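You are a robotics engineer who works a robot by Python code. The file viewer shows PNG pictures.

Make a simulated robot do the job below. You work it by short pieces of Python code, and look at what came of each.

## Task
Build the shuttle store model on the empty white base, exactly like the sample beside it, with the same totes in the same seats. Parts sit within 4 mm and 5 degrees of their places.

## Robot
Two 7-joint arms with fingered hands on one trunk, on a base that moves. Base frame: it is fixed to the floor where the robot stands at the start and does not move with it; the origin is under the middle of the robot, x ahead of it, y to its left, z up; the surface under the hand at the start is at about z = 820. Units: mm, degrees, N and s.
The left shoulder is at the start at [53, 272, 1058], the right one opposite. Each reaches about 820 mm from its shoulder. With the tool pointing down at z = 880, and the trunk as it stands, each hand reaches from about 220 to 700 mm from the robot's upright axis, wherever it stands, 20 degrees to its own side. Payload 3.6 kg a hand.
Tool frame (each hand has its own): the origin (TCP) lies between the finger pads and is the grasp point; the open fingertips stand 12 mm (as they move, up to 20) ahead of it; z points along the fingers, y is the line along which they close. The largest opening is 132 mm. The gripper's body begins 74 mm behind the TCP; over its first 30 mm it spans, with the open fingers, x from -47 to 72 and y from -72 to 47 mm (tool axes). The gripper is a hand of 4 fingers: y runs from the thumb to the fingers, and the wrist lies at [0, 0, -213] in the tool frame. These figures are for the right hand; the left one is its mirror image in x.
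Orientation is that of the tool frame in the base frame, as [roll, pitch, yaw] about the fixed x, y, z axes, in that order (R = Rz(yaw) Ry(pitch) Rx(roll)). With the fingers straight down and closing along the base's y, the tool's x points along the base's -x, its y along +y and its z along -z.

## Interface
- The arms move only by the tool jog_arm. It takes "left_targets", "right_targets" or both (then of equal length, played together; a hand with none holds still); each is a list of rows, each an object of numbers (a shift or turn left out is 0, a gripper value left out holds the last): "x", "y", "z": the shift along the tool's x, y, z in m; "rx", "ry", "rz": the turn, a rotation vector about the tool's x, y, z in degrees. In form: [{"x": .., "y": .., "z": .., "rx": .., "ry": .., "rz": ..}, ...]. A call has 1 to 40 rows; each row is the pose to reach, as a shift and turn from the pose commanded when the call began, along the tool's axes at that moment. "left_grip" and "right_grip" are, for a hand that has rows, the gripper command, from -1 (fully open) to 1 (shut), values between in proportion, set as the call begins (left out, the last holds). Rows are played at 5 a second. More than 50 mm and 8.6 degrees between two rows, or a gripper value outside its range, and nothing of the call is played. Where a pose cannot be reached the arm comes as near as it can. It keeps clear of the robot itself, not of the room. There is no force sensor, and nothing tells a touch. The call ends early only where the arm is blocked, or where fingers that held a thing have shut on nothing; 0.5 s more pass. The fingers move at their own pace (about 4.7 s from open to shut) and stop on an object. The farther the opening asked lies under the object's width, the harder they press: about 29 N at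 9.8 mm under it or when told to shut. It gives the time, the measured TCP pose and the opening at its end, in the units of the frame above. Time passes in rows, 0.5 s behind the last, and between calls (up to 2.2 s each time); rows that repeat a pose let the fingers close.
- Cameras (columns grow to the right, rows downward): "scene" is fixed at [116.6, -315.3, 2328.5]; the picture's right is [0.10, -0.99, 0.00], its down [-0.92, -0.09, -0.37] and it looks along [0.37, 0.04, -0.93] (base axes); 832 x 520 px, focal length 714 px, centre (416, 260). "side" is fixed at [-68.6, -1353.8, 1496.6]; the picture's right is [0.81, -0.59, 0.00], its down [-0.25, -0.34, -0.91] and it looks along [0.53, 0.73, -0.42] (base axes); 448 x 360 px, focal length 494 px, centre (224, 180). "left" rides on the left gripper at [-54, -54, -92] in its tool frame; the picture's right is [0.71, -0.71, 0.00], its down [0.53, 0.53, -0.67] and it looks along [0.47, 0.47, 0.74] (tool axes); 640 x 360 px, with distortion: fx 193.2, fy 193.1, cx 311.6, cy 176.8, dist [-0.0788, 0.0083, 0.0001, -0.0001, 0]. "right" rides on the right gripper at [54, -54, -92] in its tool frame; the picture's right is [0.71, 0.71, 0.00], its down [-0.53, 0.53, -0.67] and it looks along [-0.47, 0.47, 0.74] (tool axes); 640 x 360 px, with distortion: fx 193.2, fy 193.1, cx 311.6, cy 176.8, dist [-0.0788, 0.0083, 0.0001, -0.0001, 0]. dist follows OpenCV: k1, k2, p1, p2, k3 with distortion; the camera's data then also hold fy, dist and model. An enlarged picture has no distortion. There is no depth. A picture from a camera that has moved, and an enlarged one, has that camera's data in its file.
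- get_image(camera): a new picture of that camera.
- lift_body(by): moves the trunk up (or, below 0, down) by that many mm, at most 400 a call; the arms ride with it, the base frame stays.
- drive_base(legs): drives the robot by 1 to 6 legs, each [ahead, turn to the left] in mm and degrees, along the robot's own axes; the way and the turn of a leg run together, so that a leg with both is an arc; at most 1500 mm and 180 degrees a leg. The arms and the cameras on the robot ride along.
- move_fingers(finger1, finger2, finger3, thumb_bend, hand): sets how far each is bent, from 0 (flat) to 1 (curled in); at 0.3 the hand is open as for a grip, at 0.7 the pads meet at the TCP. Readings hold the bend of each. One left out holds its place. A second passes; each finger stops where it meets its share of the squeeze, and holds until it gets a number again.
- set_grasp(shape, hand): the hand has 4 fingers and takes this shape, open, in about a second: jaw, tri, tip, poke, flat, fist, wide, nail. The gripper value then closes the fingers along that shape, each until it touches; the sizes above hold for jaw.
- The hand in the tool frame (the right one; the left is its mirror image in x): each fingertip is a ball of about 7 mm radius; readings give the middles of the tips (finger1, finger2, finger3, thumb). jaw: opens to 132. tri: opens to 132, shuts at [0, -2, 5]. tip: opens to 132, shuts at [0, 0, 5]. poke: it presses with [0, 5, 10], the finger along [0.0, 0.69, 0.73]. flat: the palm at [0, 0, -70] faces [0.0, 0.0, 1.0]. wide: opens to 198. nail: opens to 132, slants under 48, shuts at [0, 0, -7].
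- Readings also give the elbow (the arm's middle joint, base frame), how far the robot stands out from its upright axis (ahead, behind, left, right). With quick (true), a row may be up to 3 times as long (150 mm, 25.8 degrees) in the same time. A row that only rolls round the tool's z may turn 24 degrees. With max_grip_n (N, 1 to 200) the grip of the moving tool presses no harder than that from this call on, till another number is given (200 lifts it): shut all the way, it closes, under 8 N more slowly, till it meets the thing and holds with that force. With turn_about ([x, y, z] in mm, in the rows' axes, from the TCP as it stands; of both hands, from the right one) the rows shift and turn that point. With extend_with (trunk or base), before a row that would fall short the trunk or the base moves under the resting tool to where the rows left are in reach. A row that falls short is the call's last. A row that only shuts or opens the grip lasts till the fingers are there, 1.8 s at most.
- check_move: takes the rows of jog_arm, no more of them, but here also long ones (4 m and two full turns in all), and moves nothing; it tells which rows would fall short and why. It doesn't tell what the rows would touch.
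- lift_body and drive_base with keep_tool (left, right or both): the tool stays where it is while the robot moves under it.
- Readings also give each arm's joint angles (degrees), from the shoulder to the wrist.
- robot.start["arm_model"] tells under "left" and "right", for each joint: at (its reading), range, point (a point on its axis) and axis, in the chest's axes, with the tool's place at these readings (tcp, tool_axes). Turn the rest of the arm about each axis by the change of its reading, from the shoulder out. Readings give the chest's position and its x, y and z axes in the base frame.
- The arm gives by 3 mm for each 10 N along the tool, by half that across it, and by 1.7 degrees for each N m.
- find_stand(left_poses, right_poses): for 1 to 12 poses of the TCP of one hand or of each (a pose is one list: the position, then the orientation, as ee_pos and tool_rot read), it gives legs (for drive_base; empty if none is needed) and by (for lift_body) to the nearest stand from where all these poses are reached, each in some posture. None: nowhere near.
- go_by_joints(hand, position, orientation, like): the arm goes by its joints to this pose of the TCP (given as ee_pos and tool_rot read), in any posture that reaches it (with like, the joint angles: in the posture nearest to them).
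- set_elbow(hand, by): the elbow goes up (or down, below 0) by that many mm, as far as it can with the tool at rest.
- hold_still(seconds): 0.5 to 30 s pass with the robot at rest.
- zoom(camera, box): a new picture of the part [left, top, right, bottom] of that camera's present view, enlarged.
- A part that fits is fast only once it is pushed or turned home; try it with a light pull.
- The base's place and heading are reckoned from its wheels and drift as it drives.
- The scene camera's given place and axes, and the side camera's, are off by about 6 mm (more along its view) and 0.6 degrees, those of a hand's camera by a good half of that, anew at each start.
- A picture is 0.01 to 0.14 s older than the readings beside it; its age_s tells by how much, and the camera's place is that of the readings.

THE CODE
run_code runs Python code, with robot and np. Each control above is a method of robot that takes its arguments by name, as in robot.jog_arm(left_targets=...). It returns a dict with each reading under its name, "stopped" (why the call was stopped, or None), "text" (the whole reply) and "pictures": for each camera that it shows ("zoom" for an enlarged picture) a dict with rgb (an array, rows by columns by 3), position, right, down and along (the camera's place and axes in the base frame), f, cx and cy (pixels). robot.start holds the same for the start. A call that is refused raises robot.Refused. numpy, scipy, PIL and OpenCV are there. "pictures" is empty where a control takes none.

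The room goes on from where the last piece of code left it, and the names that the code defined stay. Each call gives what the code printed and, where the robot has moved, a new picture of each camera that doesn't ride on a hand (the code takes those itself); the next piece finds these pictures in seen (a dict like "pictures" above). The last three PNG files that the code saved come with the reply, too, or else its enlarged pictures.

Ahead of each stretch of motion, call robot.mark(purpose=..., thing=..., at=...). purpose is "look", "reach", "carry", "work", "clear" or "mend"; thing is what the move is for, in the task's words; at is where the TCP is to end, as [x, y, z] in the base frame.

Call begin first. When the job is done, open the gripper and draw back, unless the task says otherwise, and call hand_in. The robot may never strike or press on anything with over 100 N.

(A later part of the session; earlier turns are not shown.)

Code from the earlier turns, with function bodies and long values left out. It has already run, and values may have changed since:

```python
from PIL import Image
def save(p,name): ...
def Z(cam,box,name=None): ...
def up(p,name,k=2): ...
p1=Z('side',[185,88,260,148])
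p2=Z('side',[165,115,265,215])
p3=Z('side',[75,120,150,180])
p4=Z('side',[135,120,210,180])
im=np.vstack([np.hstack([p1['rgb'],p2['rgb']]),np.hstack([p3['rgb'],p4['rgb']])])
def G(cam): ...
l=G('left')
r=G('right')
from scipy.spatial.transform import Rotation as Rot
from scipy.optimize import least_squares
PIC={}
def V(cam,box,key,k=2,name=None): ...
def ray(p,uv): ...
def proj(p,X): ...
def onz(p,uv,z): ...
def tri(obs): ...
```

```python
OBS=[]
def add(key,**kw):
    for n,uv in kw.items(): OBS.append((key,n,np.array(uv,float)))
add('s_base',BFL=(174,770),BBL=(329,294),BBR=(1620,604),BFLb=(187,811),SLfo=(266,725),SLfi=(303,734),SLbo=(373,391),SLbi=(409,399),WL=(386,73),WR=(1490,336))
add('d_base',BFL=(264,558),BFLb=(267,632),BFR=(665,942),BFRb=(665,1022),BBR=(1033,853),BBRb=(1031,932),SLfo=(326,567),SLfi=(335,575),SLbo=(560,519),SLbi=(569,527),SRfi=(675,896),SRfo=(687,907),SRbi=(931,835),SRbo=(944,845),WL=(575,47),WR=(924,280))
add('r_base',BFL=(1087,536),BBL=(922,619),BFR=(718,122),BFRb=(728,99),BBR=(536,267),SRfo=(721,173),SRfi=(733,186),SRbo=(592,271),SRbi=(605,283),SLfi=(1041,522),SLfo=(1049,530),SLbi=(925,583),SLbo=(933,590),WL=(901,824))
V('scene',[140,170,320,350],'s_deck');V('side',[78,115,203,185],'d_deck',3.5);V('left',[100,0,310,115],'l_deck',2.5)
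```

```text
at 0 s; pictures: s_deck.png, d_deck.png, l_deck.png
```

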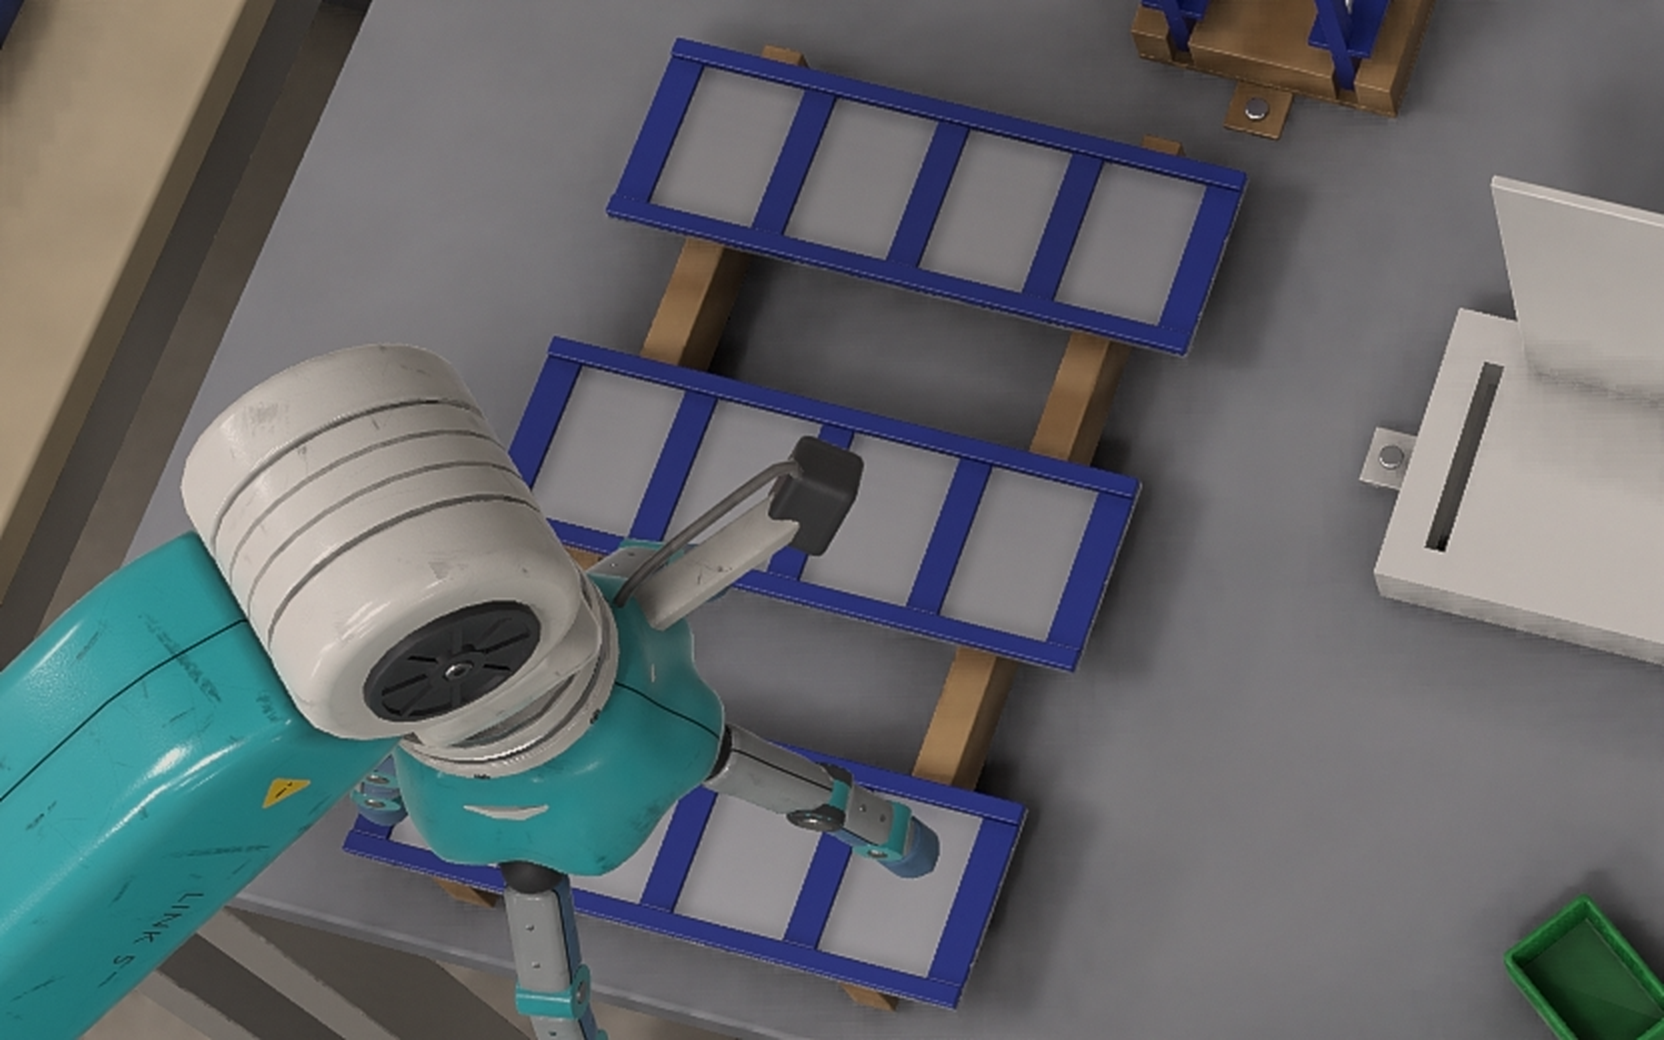

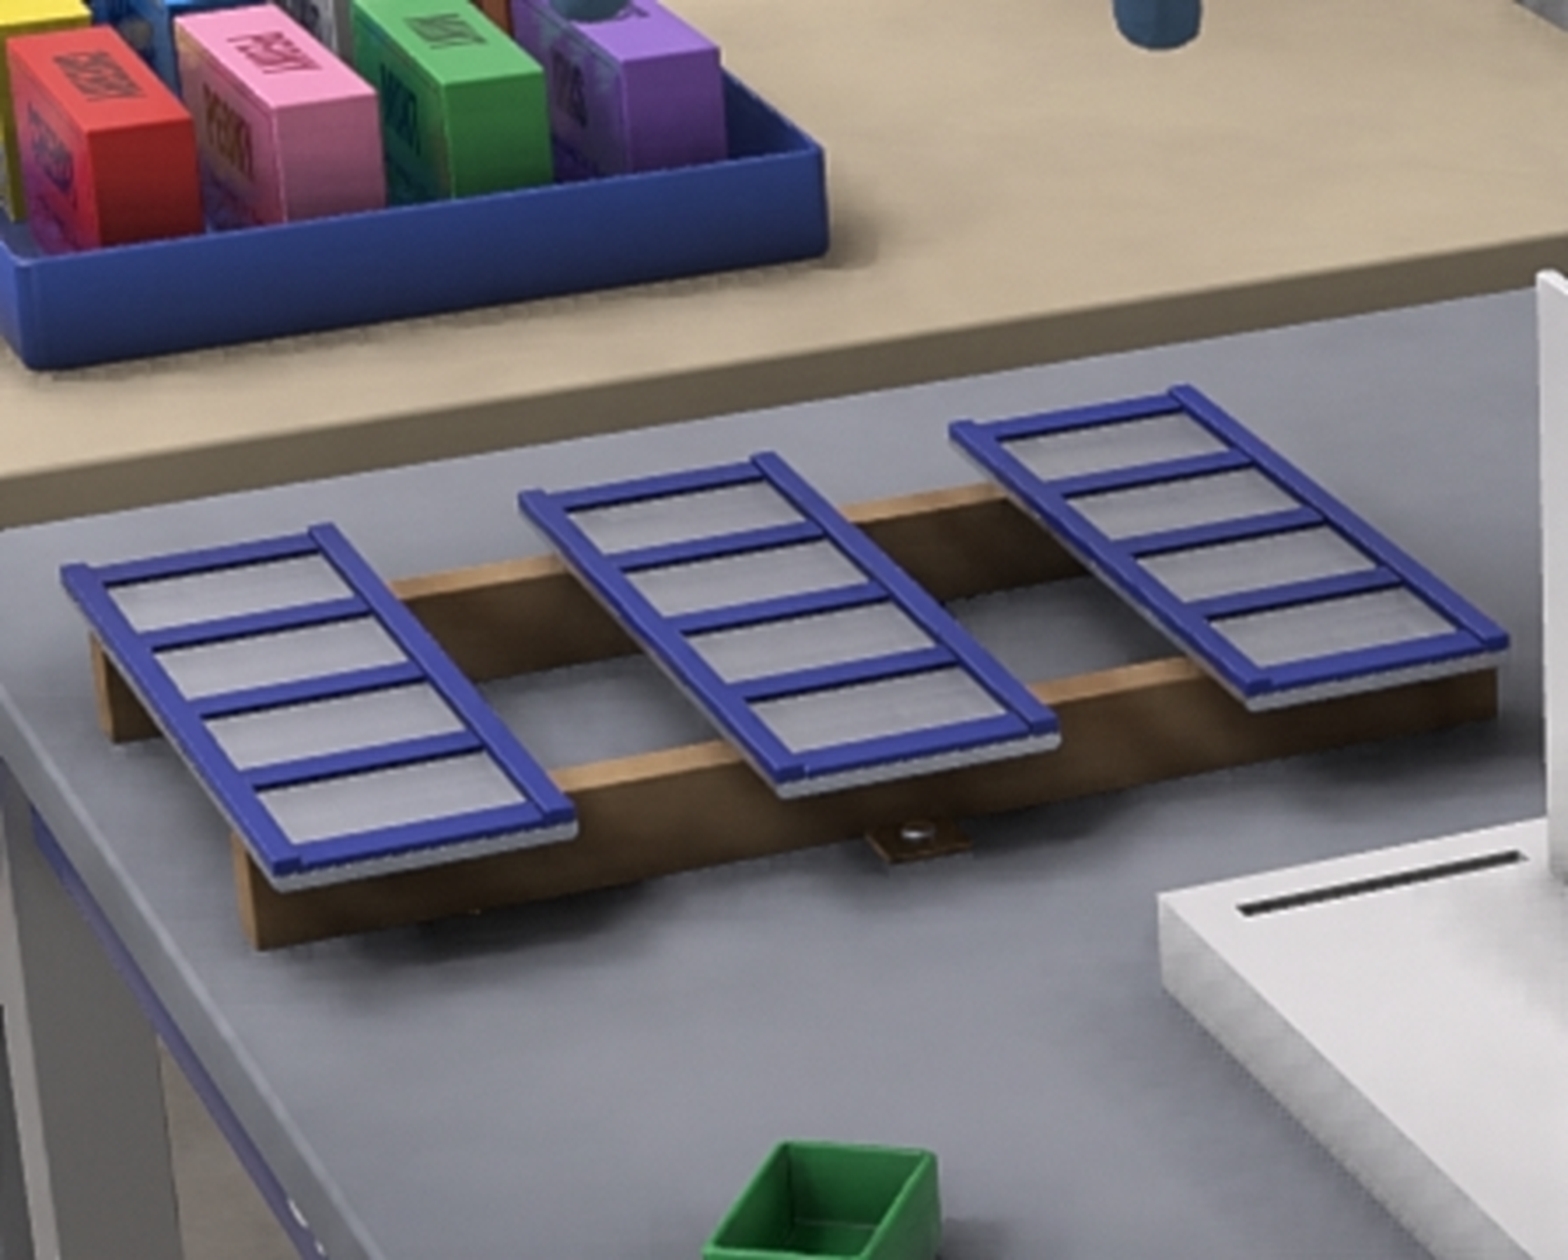

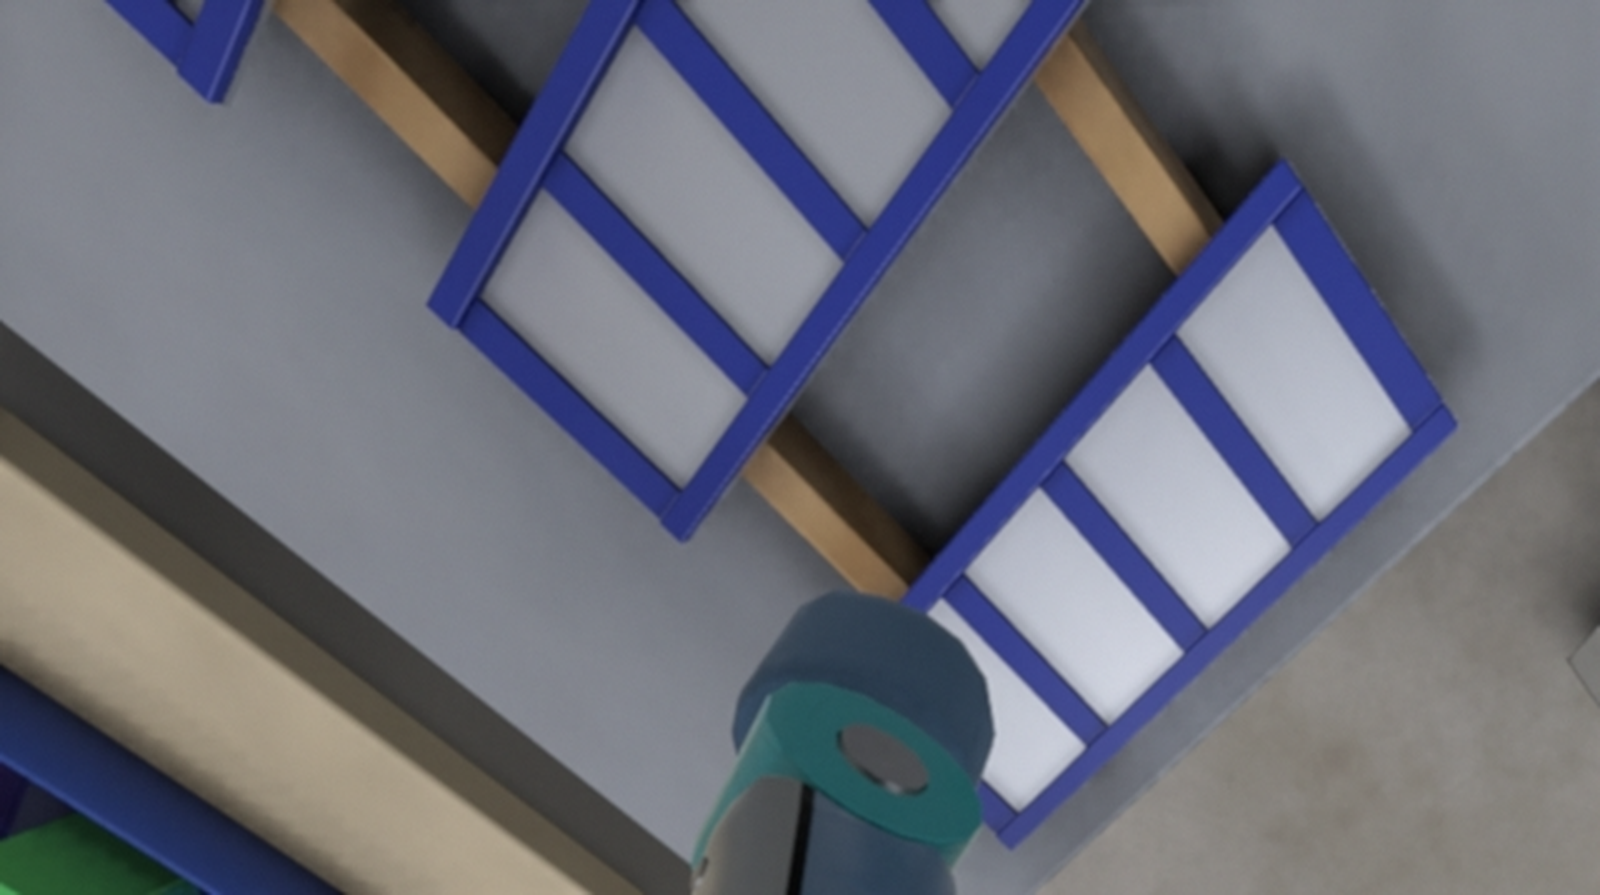

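```python
add('s_deck',D3BL=(677,38),D3BR=(1246,172),D3FR=(1185,350),D3FL=(606,210),D2BL=(553,337),D2BR=(1140,480),D2FR=(1074,667),D1BR=(1025,804),D1FR=(955,1005),D1FL=(343,847))
add('d_deck',D1FL=(61,567),D1BL=(331,521),D1BR=(574,803),D1FR=(274,862),D2FL=(519,493),D2BL=(772,450),D2BR=(1058,715),D2FR=(781,770),D3FL=(949,424),D3BL=(1189,383),D3BR=(1507,634),D3FR=(1249,685))
add('l_deck',D3FL=(216,102),D2BL=(428,304),D2FL=(685,542),D1BR=(1283,160),D1FR=(1458,424),D1FL=(1012,850))
add('r_base',D3BR=(976,727),D3FR=(1081,683),D3FL=(1253,854),D3BL=(1160,887),D2BR=(1159,649),D2FR=(1282,594),D1BR=(1375,553),D1FR=(1520,491))
V('scene',[230,92,390,202],'s_fr');V('side',[185,88,260,165],'d_fr',3);V('side',[90,0,210,115],'d_hand',3)
```

```text
at 0 s; pictures: s_fr.png, d_fr.png, d_hand.png
```

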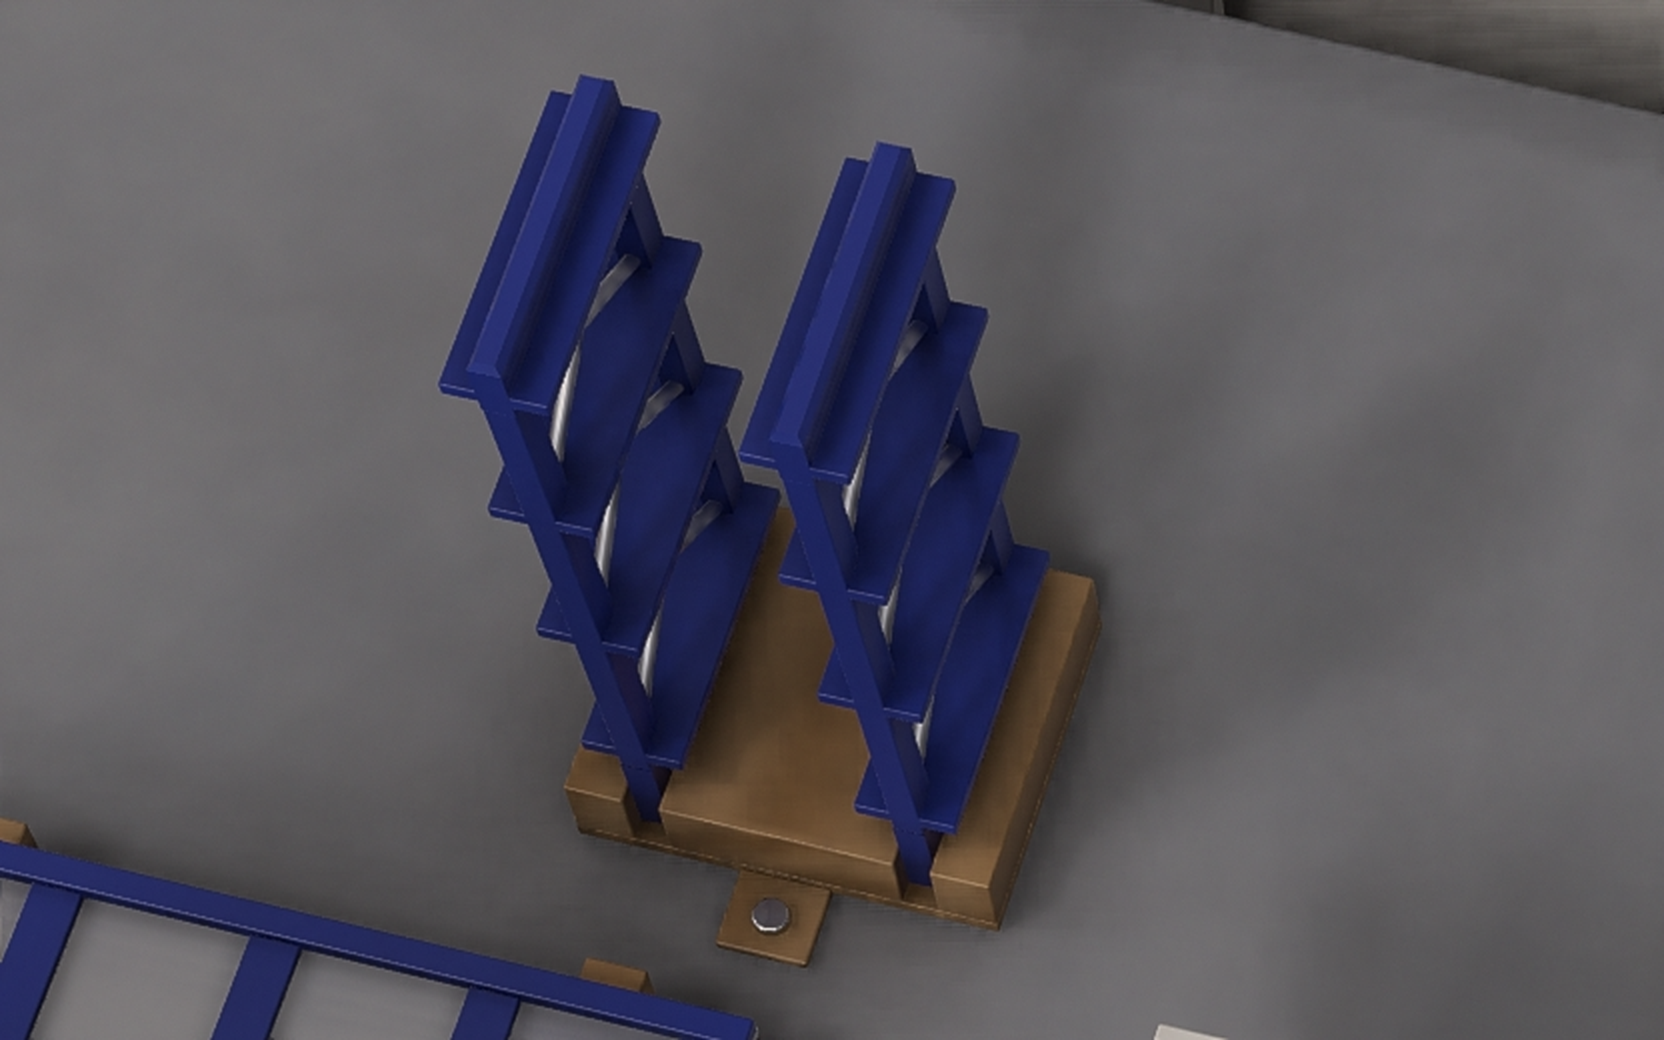

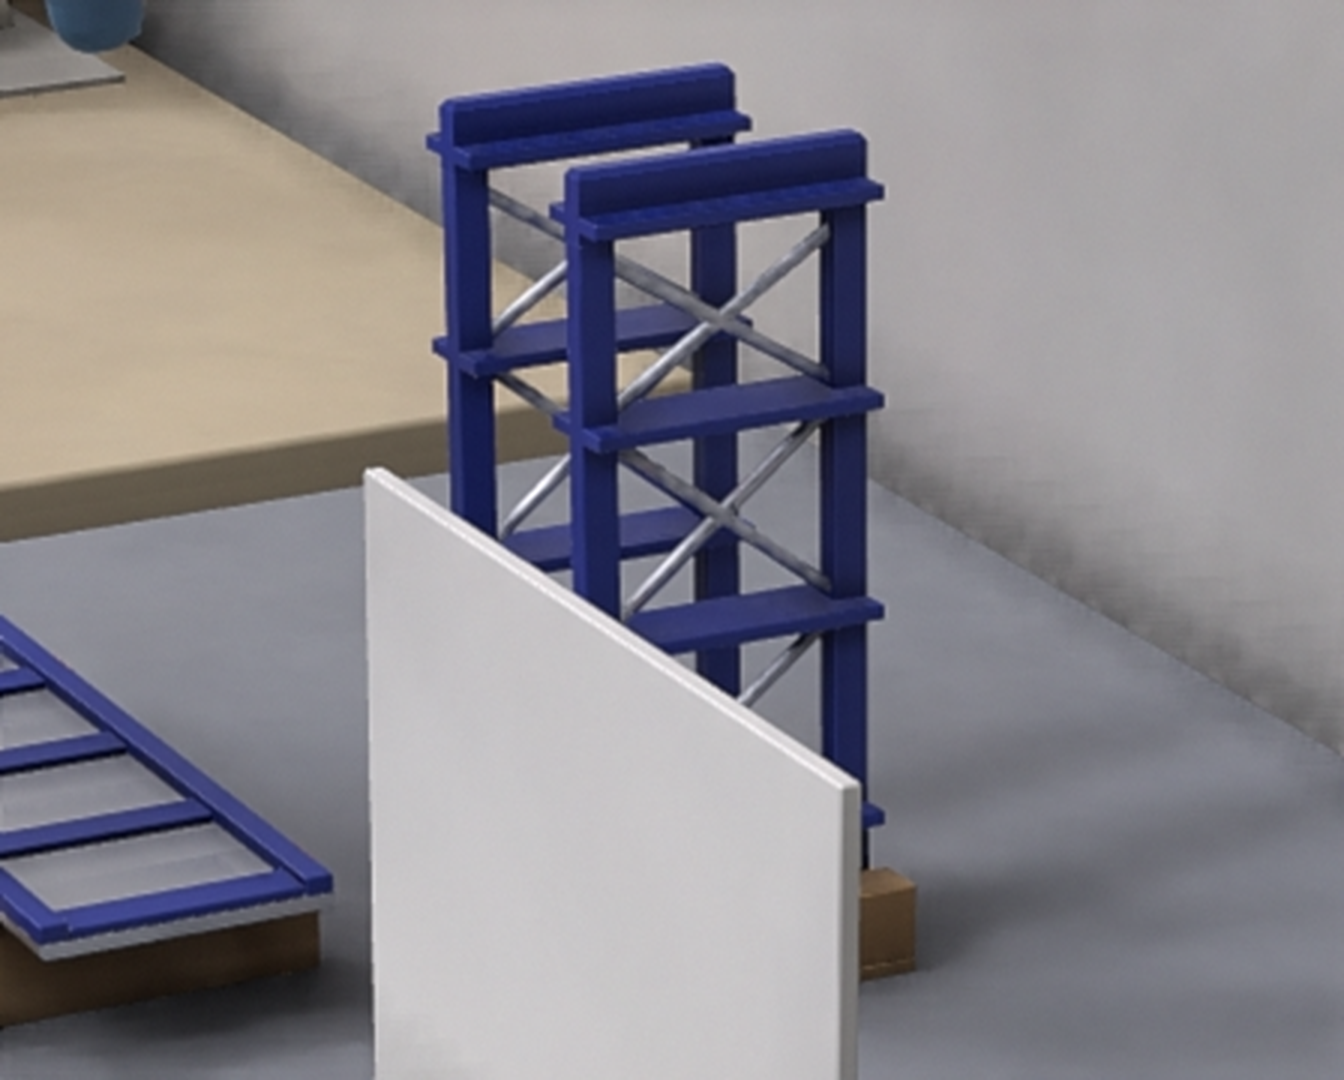

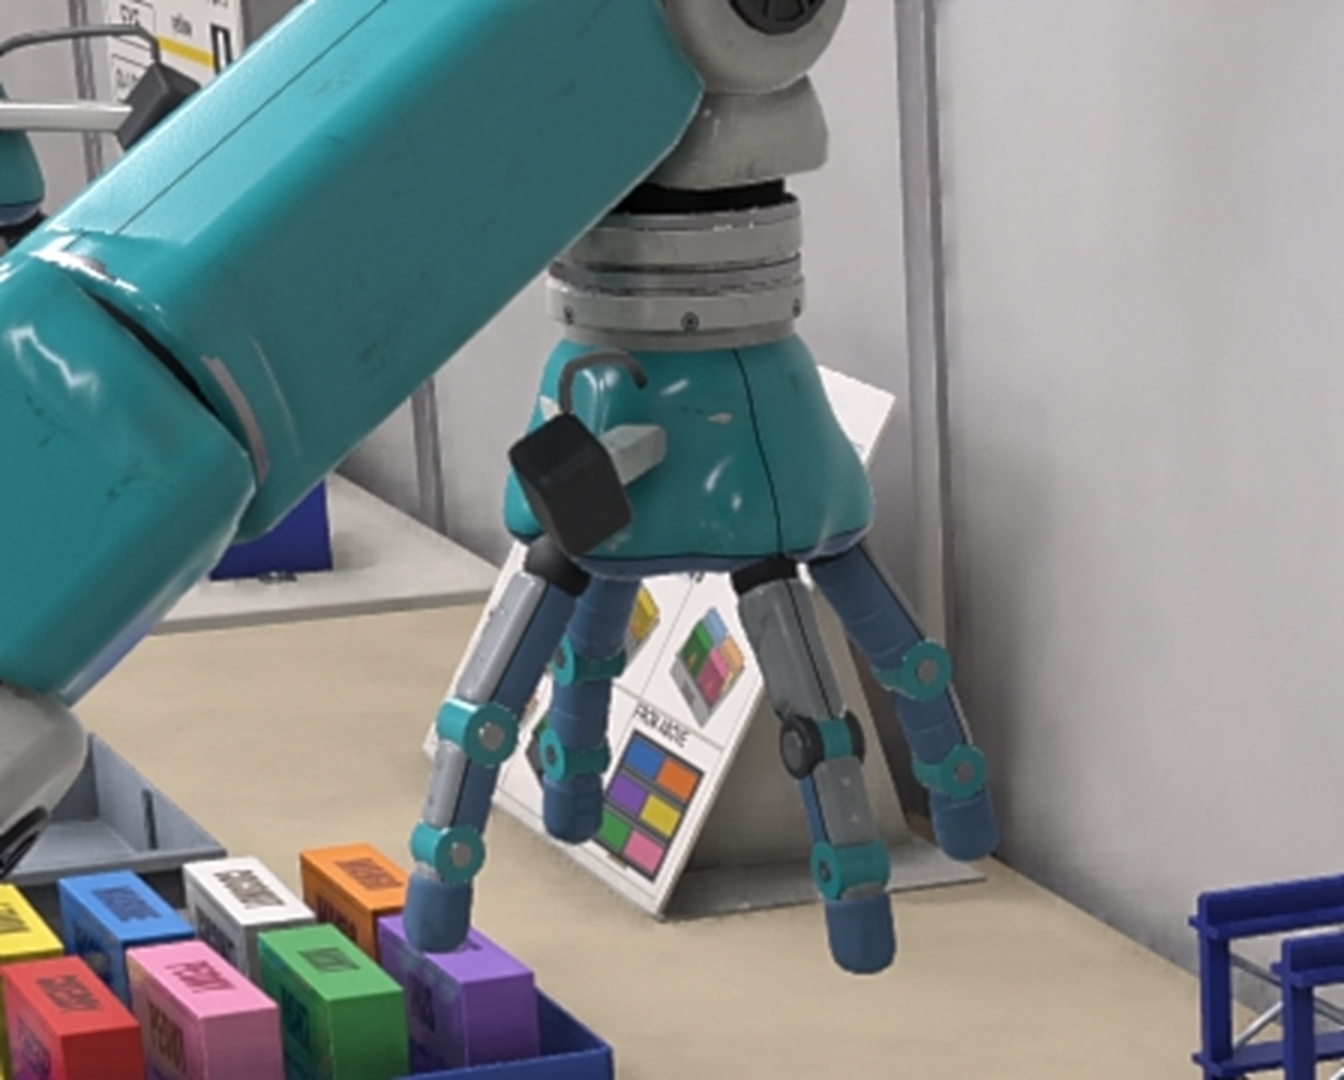

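```python
V('scene',[480,270,650,445],'s_roof');V('side',[155,205,310,335],'d_roof',3);V('right',[125,0,325,105],'r_roof',2.5)
```

```text
at 0 s; pictures: s_roof.png, d_roof.png, r_roof.png
```

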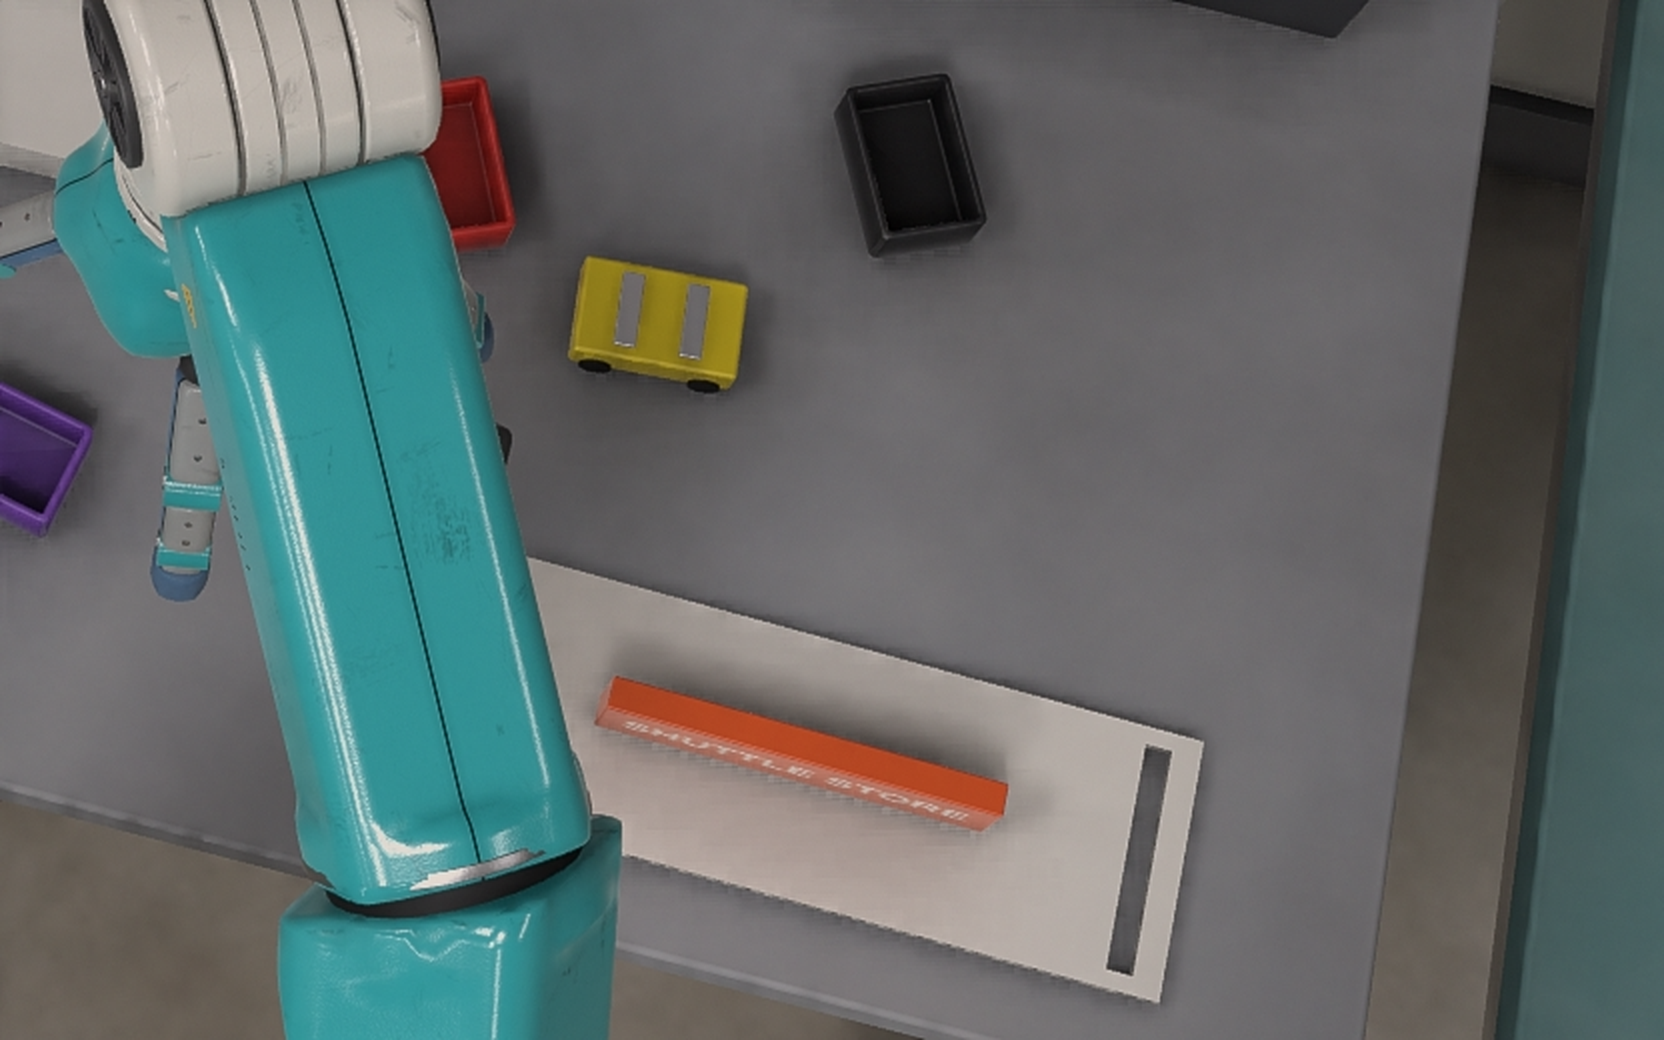

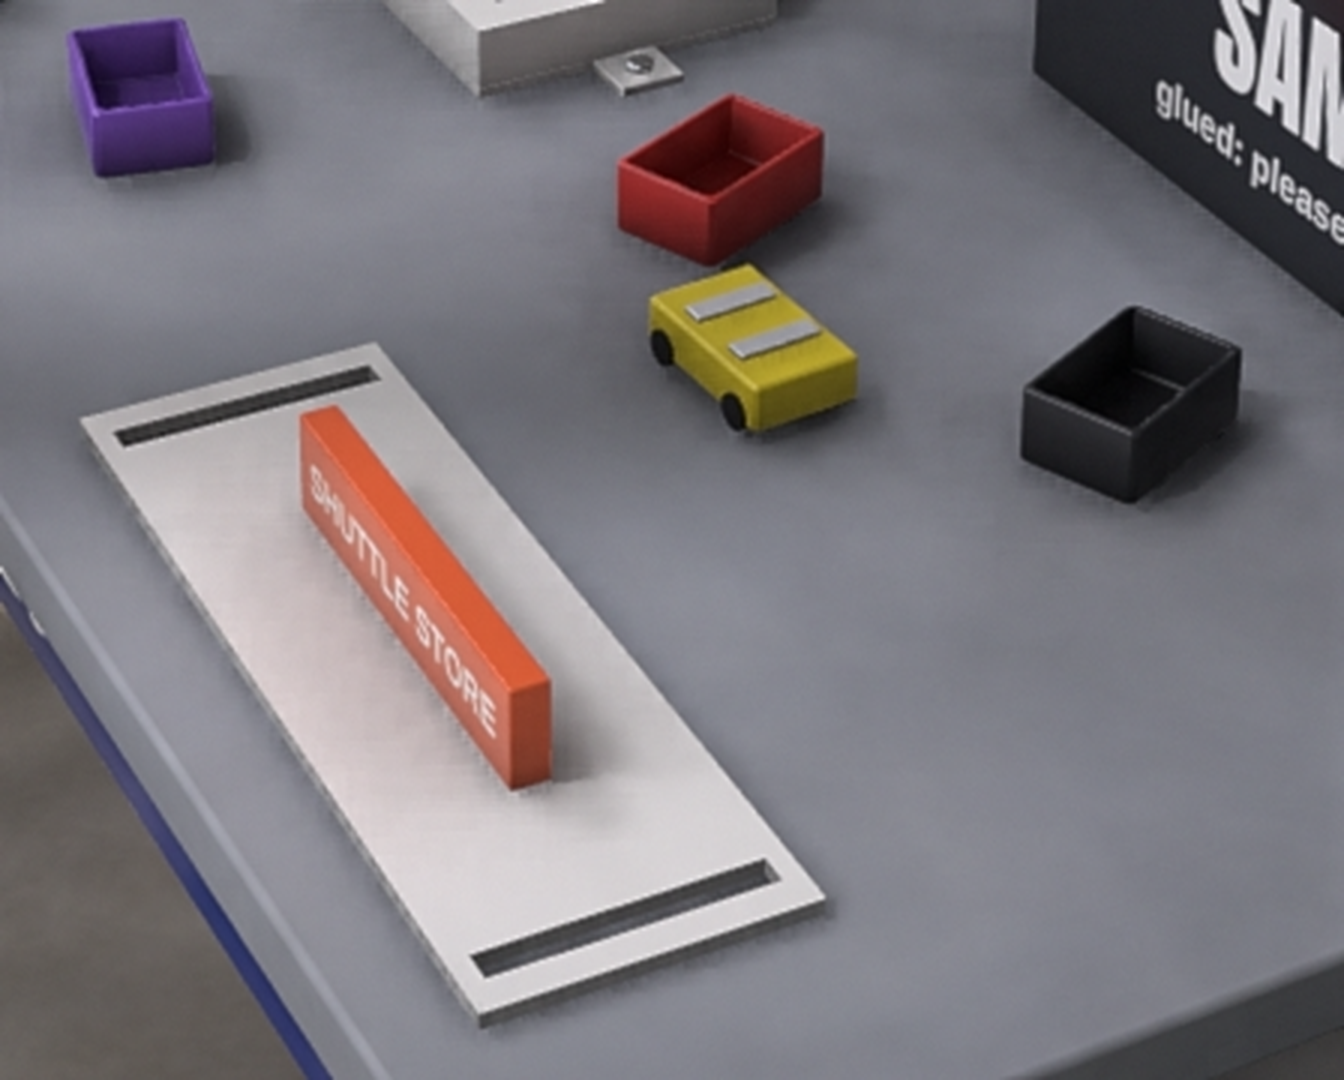

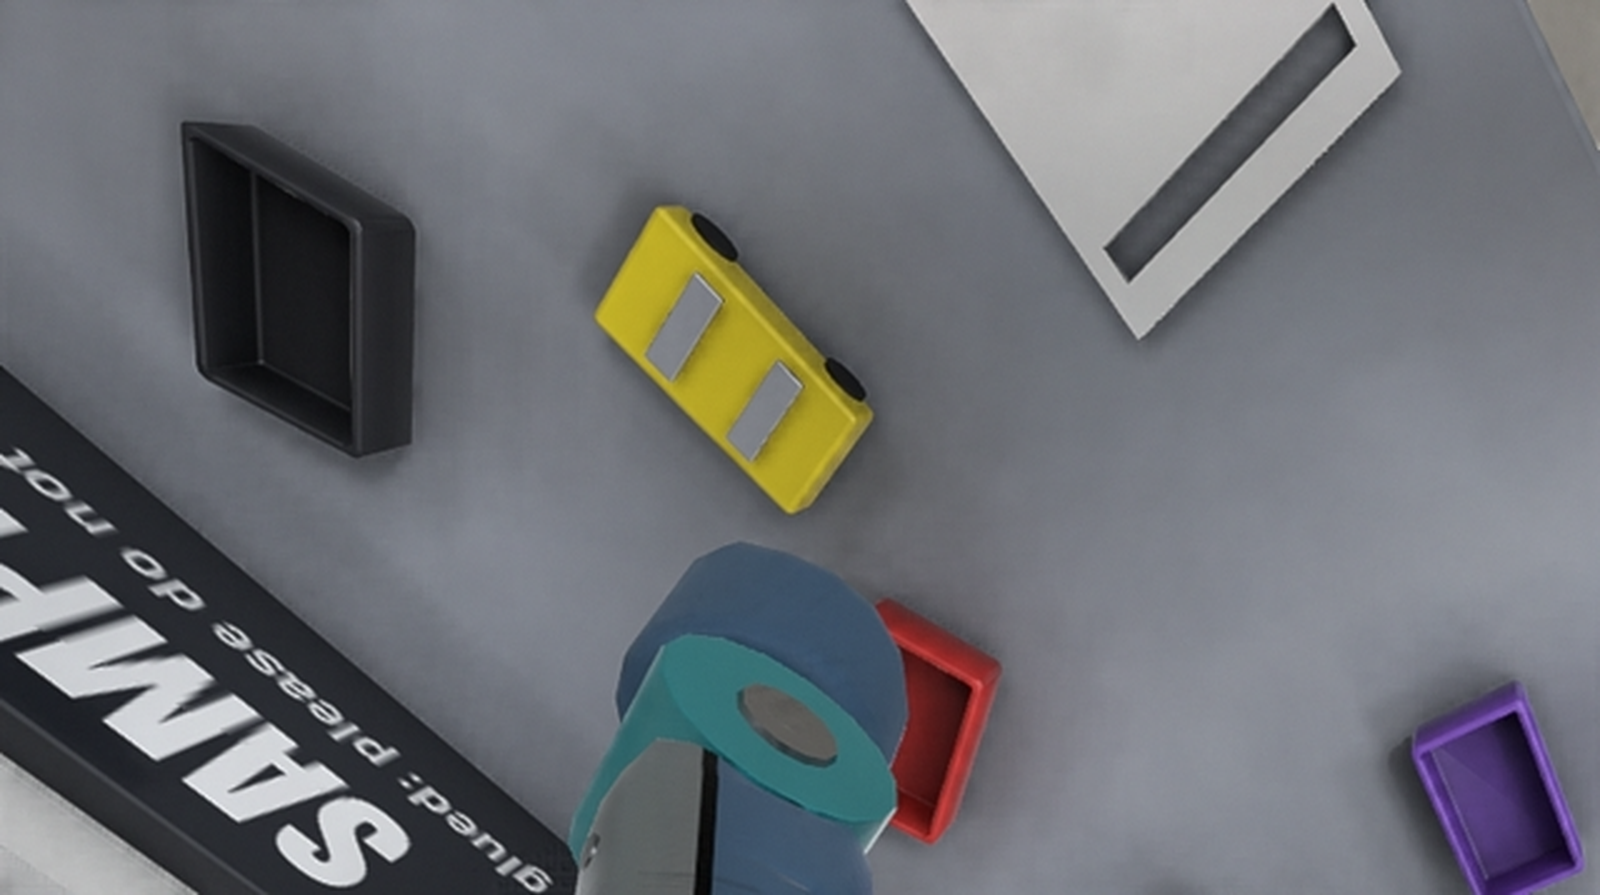

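```python
add('s_fr',F1L4FL=(439,384),F1L4FR=(546,407),F1L4BR=(659,113),F1L3FL=(489,508),F1L3FR=(591,530),F1L3BR=(701,243),
 F2L4FL=(741,453),F2L4FR=(847,477),F2L4BR=(955,180),F2L3FL=(779,576),F2L3FR=(885,599),F2L3BR=(988,309),F2L2BR=(1019,434),F2L1BR=(1049,551))
add('d_fr',F1L4FL=(427,138),F1L4FR=(469,157),F1L4BR=(751,118),F1L3FL=(433,342),F1L3FR=(477,364),F1L3BR=(752,318),F2L4FL=(550,206),F2L4FR=(598,227),F2L4BR=(885,186),F2L3FL=(554,416),F2L3FR=(602,439),F2L3BR=(884,394),F2L2BR=(884,606),F2L1BR=(884,813))
add('s_roof',RBR=(1204,742),RFR=(1160,1002),RSRbi=(1146,744),RSRbo=(1172,750),RSRfi=(1107,970),RSRfo=(1133,976),GBL=(615,676),GBR=(1008,785),GFR=(1003,814),GFL=(608,704),KBL=(847,86),KBR=(948,73),KFR=(987,222),KFL=(883,239))
add('d_roof',RFL=(79,418),RBL=(376,342),RBR=(826,897),RFR=(479,1015),RSRfi=(469,956),RSRfo=(486,978),RSRbi=(765,857),RSRbo=(783,879),RSLfo=(114,432),RSLfi=(126,447),RSLbo=(370,365),RSLbi=(383,379),GFL=(300,413),GBL=(336,405),GBR=(551,680),GFR=(512,690),KFL=(1021,388),KBL=(1135,304),KBR=(1243,346),KFR=(1132,432))
add('r_roof',RFL=(1401,71),RBL=(1140,340),RSLfo=(1357,44),RSLfi=(1335,2),RSLbo=(1129,284),RSLbi=(1102,248),KFR=(181,122),KFL=(360,220),KBL=(356,457),KBR=(198,372))
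S0=robot.start
def rpy(a): return Rot.from_euler('xyz',a,degrees=True).as_matrix()
def tips(S,h): return np.array(S[h+'_ee_pos'])+np.array(S[h+'_fingertips'])@rpy(S[h+'_tool_rot']).T
KNOWN={}
for i in range(4): KNOWN['tr%d'%i]=(tips(S0,'right')[i],1.5); KNOWN['tl%d'%i]=(tips(S0,'left')[i],1.5)
add('d_hand',tr0=(437,922),tr1=(572,813),tr2=(965,830),tr3=(861,944))
add('s_roof',tr0=(179,573)); add('s_deck',tl3=(911,850))
V('scene',[330,260,650,450],'s_tot',name='tmp.png');V('scene',[100,220,320,370],'s_lh',name='tmp.png')
import os; os.remove('tmp.png')
add('s_tot',tr1=(438,328)); add('s_lh',tl2=(679,953),tl1=(432,610))
def corr(p,c):
    q=dict(p); M=np.stack([p['right'],p['down'],p['along']],1)
    U,_,Vt=np.linalg.svd(M); M=U@Vt
    q['position']=np.array(p['position'])+M@c[:3]
    M2=M@Rot.from_rotvec(np.radians(c[3:6])).as_matrix()
    q['right'],q['down'],q['along']=M2.T
    return q
CAMS=['scene','side','left','right']
LEVEL=[['BFL','BBL','BBR','BFR','SLfo','SLfi','SLbo','SLbi','SRfo','SRfi','SRbo','SRbi'],['BFLb','BFRb','BBRb'],['WL','WR'],[d+c for d in('D1','D2','D3') for c in('FL','FR','BL','BR')],
 ['RFL','RBL','RBR','RFR','RSRfi','RSRfo','RSRbi','RSRbo','RSLfo','RSLfi','RSLbo','RSLbi'],['GFL','GBL','GBR','GFR'],['KFL','KBL','KBR','KFR']]
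def BA():
    names=sorted({n for _,n,_ in OBS}); X0={}
    for n in names:
        ob=[(PIC[k],uv) for k,m,uv in OBS if m==n]
        X0[n]=KNOWN[n][0] if n in KNOWN else (tri(ob)[0] if len(ob)>1 else onz(*ob[0],860))
    def f(x):
        C=dict(zip(CAMS,x[:24].reshape(4,6))); X=dict(zip(names,x[24:].reshape(-1,3)))
        P={k:corr(PIC[k],C[PIC[k]['cam']]) for k in {k for k,_,_ in OBS}}
        r=[]
        for k,n,uv in OBS:
            p=P[k]; d=(X[n]-p['position'])@p['along']
            r+=list((proj(p,X[n])-uv)*d/p['f']/0.5)
        for c in CAMS:
            s=np.array([5,5,9,.5,.5,.5])*(1 if c in('scene','side') else .55); r+=list(C[c]/s)
        for n in names:
            if n in KNOWN: r+=list((X[n]-KNOWN[n][0])/KNOWN[n][1])
        for g in LEVEL:
            z=np.array([X[n][2] for n in g if n in X]); r+=list((z-z.mean())/0.2)
        return np.array(r)
    s=least_squares(f,np.concatenate([np.zeros(24)]+[X0[n] for n in names]),loss='soft_l1',f_scale=2)
    C=dict(zip(CAMS,s.x[:24].reshape(4,6))); X=dict(zip(names,s.x[24:].reshape(-1,3)))
    r=s.fun[:2*len(OBS)].reshape(-1,2)*.5
    print('rms',np.sqrt((r**2).mean()),[(OBS[i][:2],r[i]) for i in range(len(r)) if np.abs(r[i]).max()>1.2])
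    return C,X
C,X=BA()
for c in C: print(c,np.round(C[c],2).tolist())
for n in X: print(n,X[n], X[n]-KNOWN[n][0] if n in KNOWN else '')
```

```text
rms 0.3186976993690001 [(('r_base', 'D3BR'), array([0.2, 2.9]))]
scene [5.19, 2.78, 2.0, -0.32, 0.24, -0.18]
side [-1.69, 1.71, -5.38, 0.04, 0.08, -0.07]
left [1.35, -1.58, -3.33, 0.18, 0.1, 0.01]
right [-5.36, 3.21, -0.63, -0.53, 0.2, -0.2]
BBL [763.3 -85.4 844.8] 
BBR [ 719.4 -371.5  844.8] 
BBRb [ 720.7 -370.   819.1] 
BFL [649.7 -68.3 844.7] 
BFLb [649.4 -68.3 819.1] 
BFR [ 606.6 -354.4  844.8] 
BFRb [ 606.9 -353.6  819.2] 
D1BL [575.9 281.7 857.3] 
D1BR [540.3  44.8 857.3] 
D1FL [497.6 292.  857.3] 
D1FR [462.2  56.3 857.4] 
D2BL [709.1 260.5 857.4] 
D2BR [673.1  23.9 857.4] 
D2FL [630.5 271.4 857.3] 
D2FR [595.2  35.6 857.3] 
D3BL [841.7 240.3 857.4] 
D3BR [805.9   4.3 857.3] 
D3FL [763.9 251.6 857.3] 
D3FR [727.8  15.6 857.3] 
F1L3BR [950.4  23.6 971.3] 
F1L3FL [876.9  61.1 968.7] 
F1L3FR [873.3  36.5 969.7] 
F1L4BR [ 951.1   25.4 1023.3] 
F1L4FL [ 877.2   62.8 1021.6] 
F1L4FR [ 872.9   37.7 1023.2] 
F2L1BR [940.  -48.2 860.3] 
F2L2BR [940.1 -46.7 915.5] 
F2L3BR [940.2 -45.4 970.7] 
F2L3FL [866.1  -8.  969.1] 
F2L3FR [862.2 -33.5 970.5] 
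F2L4BR [ 940.8  -43.8 1023.3] 
F2L4FL [ 866.3   -6.9 1022.2] 
F2L4FR [ 862.7  -31.6 1023.2] 
GBL [ 438.1 -529.4  855.7] 
GBR [ 414.4 -666.3  855.7] 
GFL [ 427.9 -527.2  855.7] 
GFR [ 404.1 -664.4  855.7] 
KBL [ 669.2 -607.2  843.8] 
KBR [ 678.4 -643.7  843.8] 
KFL [ 611.5 -621.7  843.8] 
KFR [ 622.1 -658.4  843.9] 
RBL [ 491.2 -466.8  824. ] 
RBR [ 443.2 -742.5  824.1] 
RFL [ 398.5 -451.   824.1] 
RFR [ 350.8 -726.8  824.1] 
RSLbi [ 481.9 -485.5  824.1] 
RSLbo [ 483.1 -476.1  824. ] 
RSLfi [ 401.8 -471.4  824.1] 
RSLfo [ 403.1 -462.5  824. ] 
RSRbi [ 440.3 -722.   824.1] 
RSRbo [ 439.  -731.1  824.1] 
RSRfi [ 360.1 -708.6  824.1] 
RSRfo [ 359.  -717.5  824.1] 
SLbi [ 740.2 -105.8  844.8] 
SLbo [741.4 -98.2 844.8] 
SLfi [660.6 -94.1 844.8] 
SLfo [661.8 -86.2 844.8] 
SRbi [ 704.  -345.   844.8] 
SRbo [ 702.9 -352.5  844.8] 
SRfi [ 624.6 -332.9  844.7] 
SRfo [ 623.5 -340.2  844.7] 
WL [ 739.8 -115.9 1008.4] 
WR [ 705.8 -336.5 1008.4] 
tl1 [ 415.4  128.  1232.4] [0.2 0.3 0.2]
tl2 [ 342.    54.  1232.2] [ 0.8 -0.1  0.1]
tl3 [ 415.4  -19.9 1232.6] [ 0.3 -0.9 -0.1]
tr0 [ 379.  -362.5 1197.9] [-2.2  0.2  0.4]
tr1 [ 452.1 -289.2 1198.2] [ 0.1  2.2 -0.4]
tr2 [ 524.9 -362.2 1198. ] [0.  0.1 0.3]
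tr3 [ 451.5 -435.8 1197.7] [-0.6  0.1 -0.7]
at 0 s; pictures: 030_zoom.png, 031_zoom.png
```

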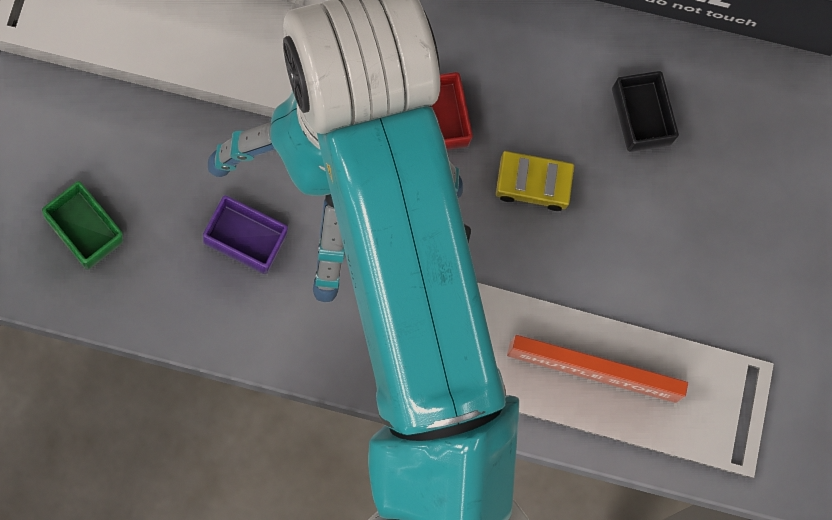

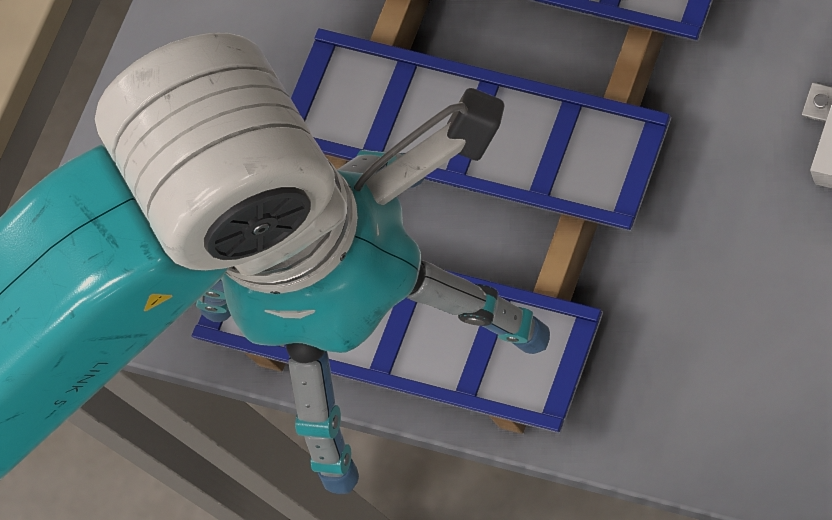

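```python
def P(k): return corr(PIC[k],C[PIC[k]['cam']])
V('left',[290,10,640,290],'l_body',2.5);V('right',[340,0,640,200],'r_body',2.5);V('scene',[0,300,560,520],'s_body',2)
sc=corr(robot.start['pictures']['scene'],C['scene'])
for uv in [(200,61),(116,330),(330,378),(652,459),(692,165)]: print(uv,onz(sc,uv,819))
print(robot.start['text'])
```

```text
(200, 61) [1184.4  331.8  819. ]
(116, 330) [471.5 364.4 819. ]
(330, 378) [ 415.1 -113.9  819. ]
(652, 459) [ 317.4 -793.   819. ]
(692, 165) [1013.6 -900.7  819. ]
clock: 0.0
left_ee_pos: [414.9, 54.7, 1237.1]
left_tool_rot: [180.0, 0.0, 179.9]
left_finger_gap: 131.9
left_shape: jaw
left_bend: [0.3, 0.3, 0.3, 0.3]
left_fingertips: [[-73.0, 0.5, 5.1], [-0.2, 73.0, 4.9], [73.7, -0.7, 5.0], [-0.3, -73.7, 4.4]]
left_joint angles: [149.4, 30.5, -100.1, 45.3, -36.5, 115.3, -40.0]
left_elbow: [238.4, 237.0, 1306.1]
right_ee_pos: [452.8, -362.8, 1203.0]
right_tool_rot: [-180.0, -0.2, 180.0]
right_finger_gap: 131.8
right_shape: jaw
right_bend: [0.3, 0.3, 0.3, 0.3]
right_fingertips: [[71.6, 0.1, 5.7], [0.8, 71.4, 4.5], [-72.1, 0.5, 5.0], [0.6, -73.1, 4.6]]
right_joint angles: [146.4, 67.5, -113.1, 62.2, -51.3, 115.2, 111.1]
right_elbow: [206.5, -433.4, 1280.1]
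trunk travel left (down, up): [-301.0, 374.0]
robot x, y, heading: [2.8, -0.6, -0.3]
stands out: [532.0, 250.0, 334.0, 506.0]
chest position: [21.2, 0.1, 1024.5]
chest axes: [[0.9955, 0.0, -0.0952], [0.0, 1.0, 0.0], [0.0952, 0.0, 0.9955]]
at 0 s; pictures: l_body.png, r_body.png, s_body.png
```

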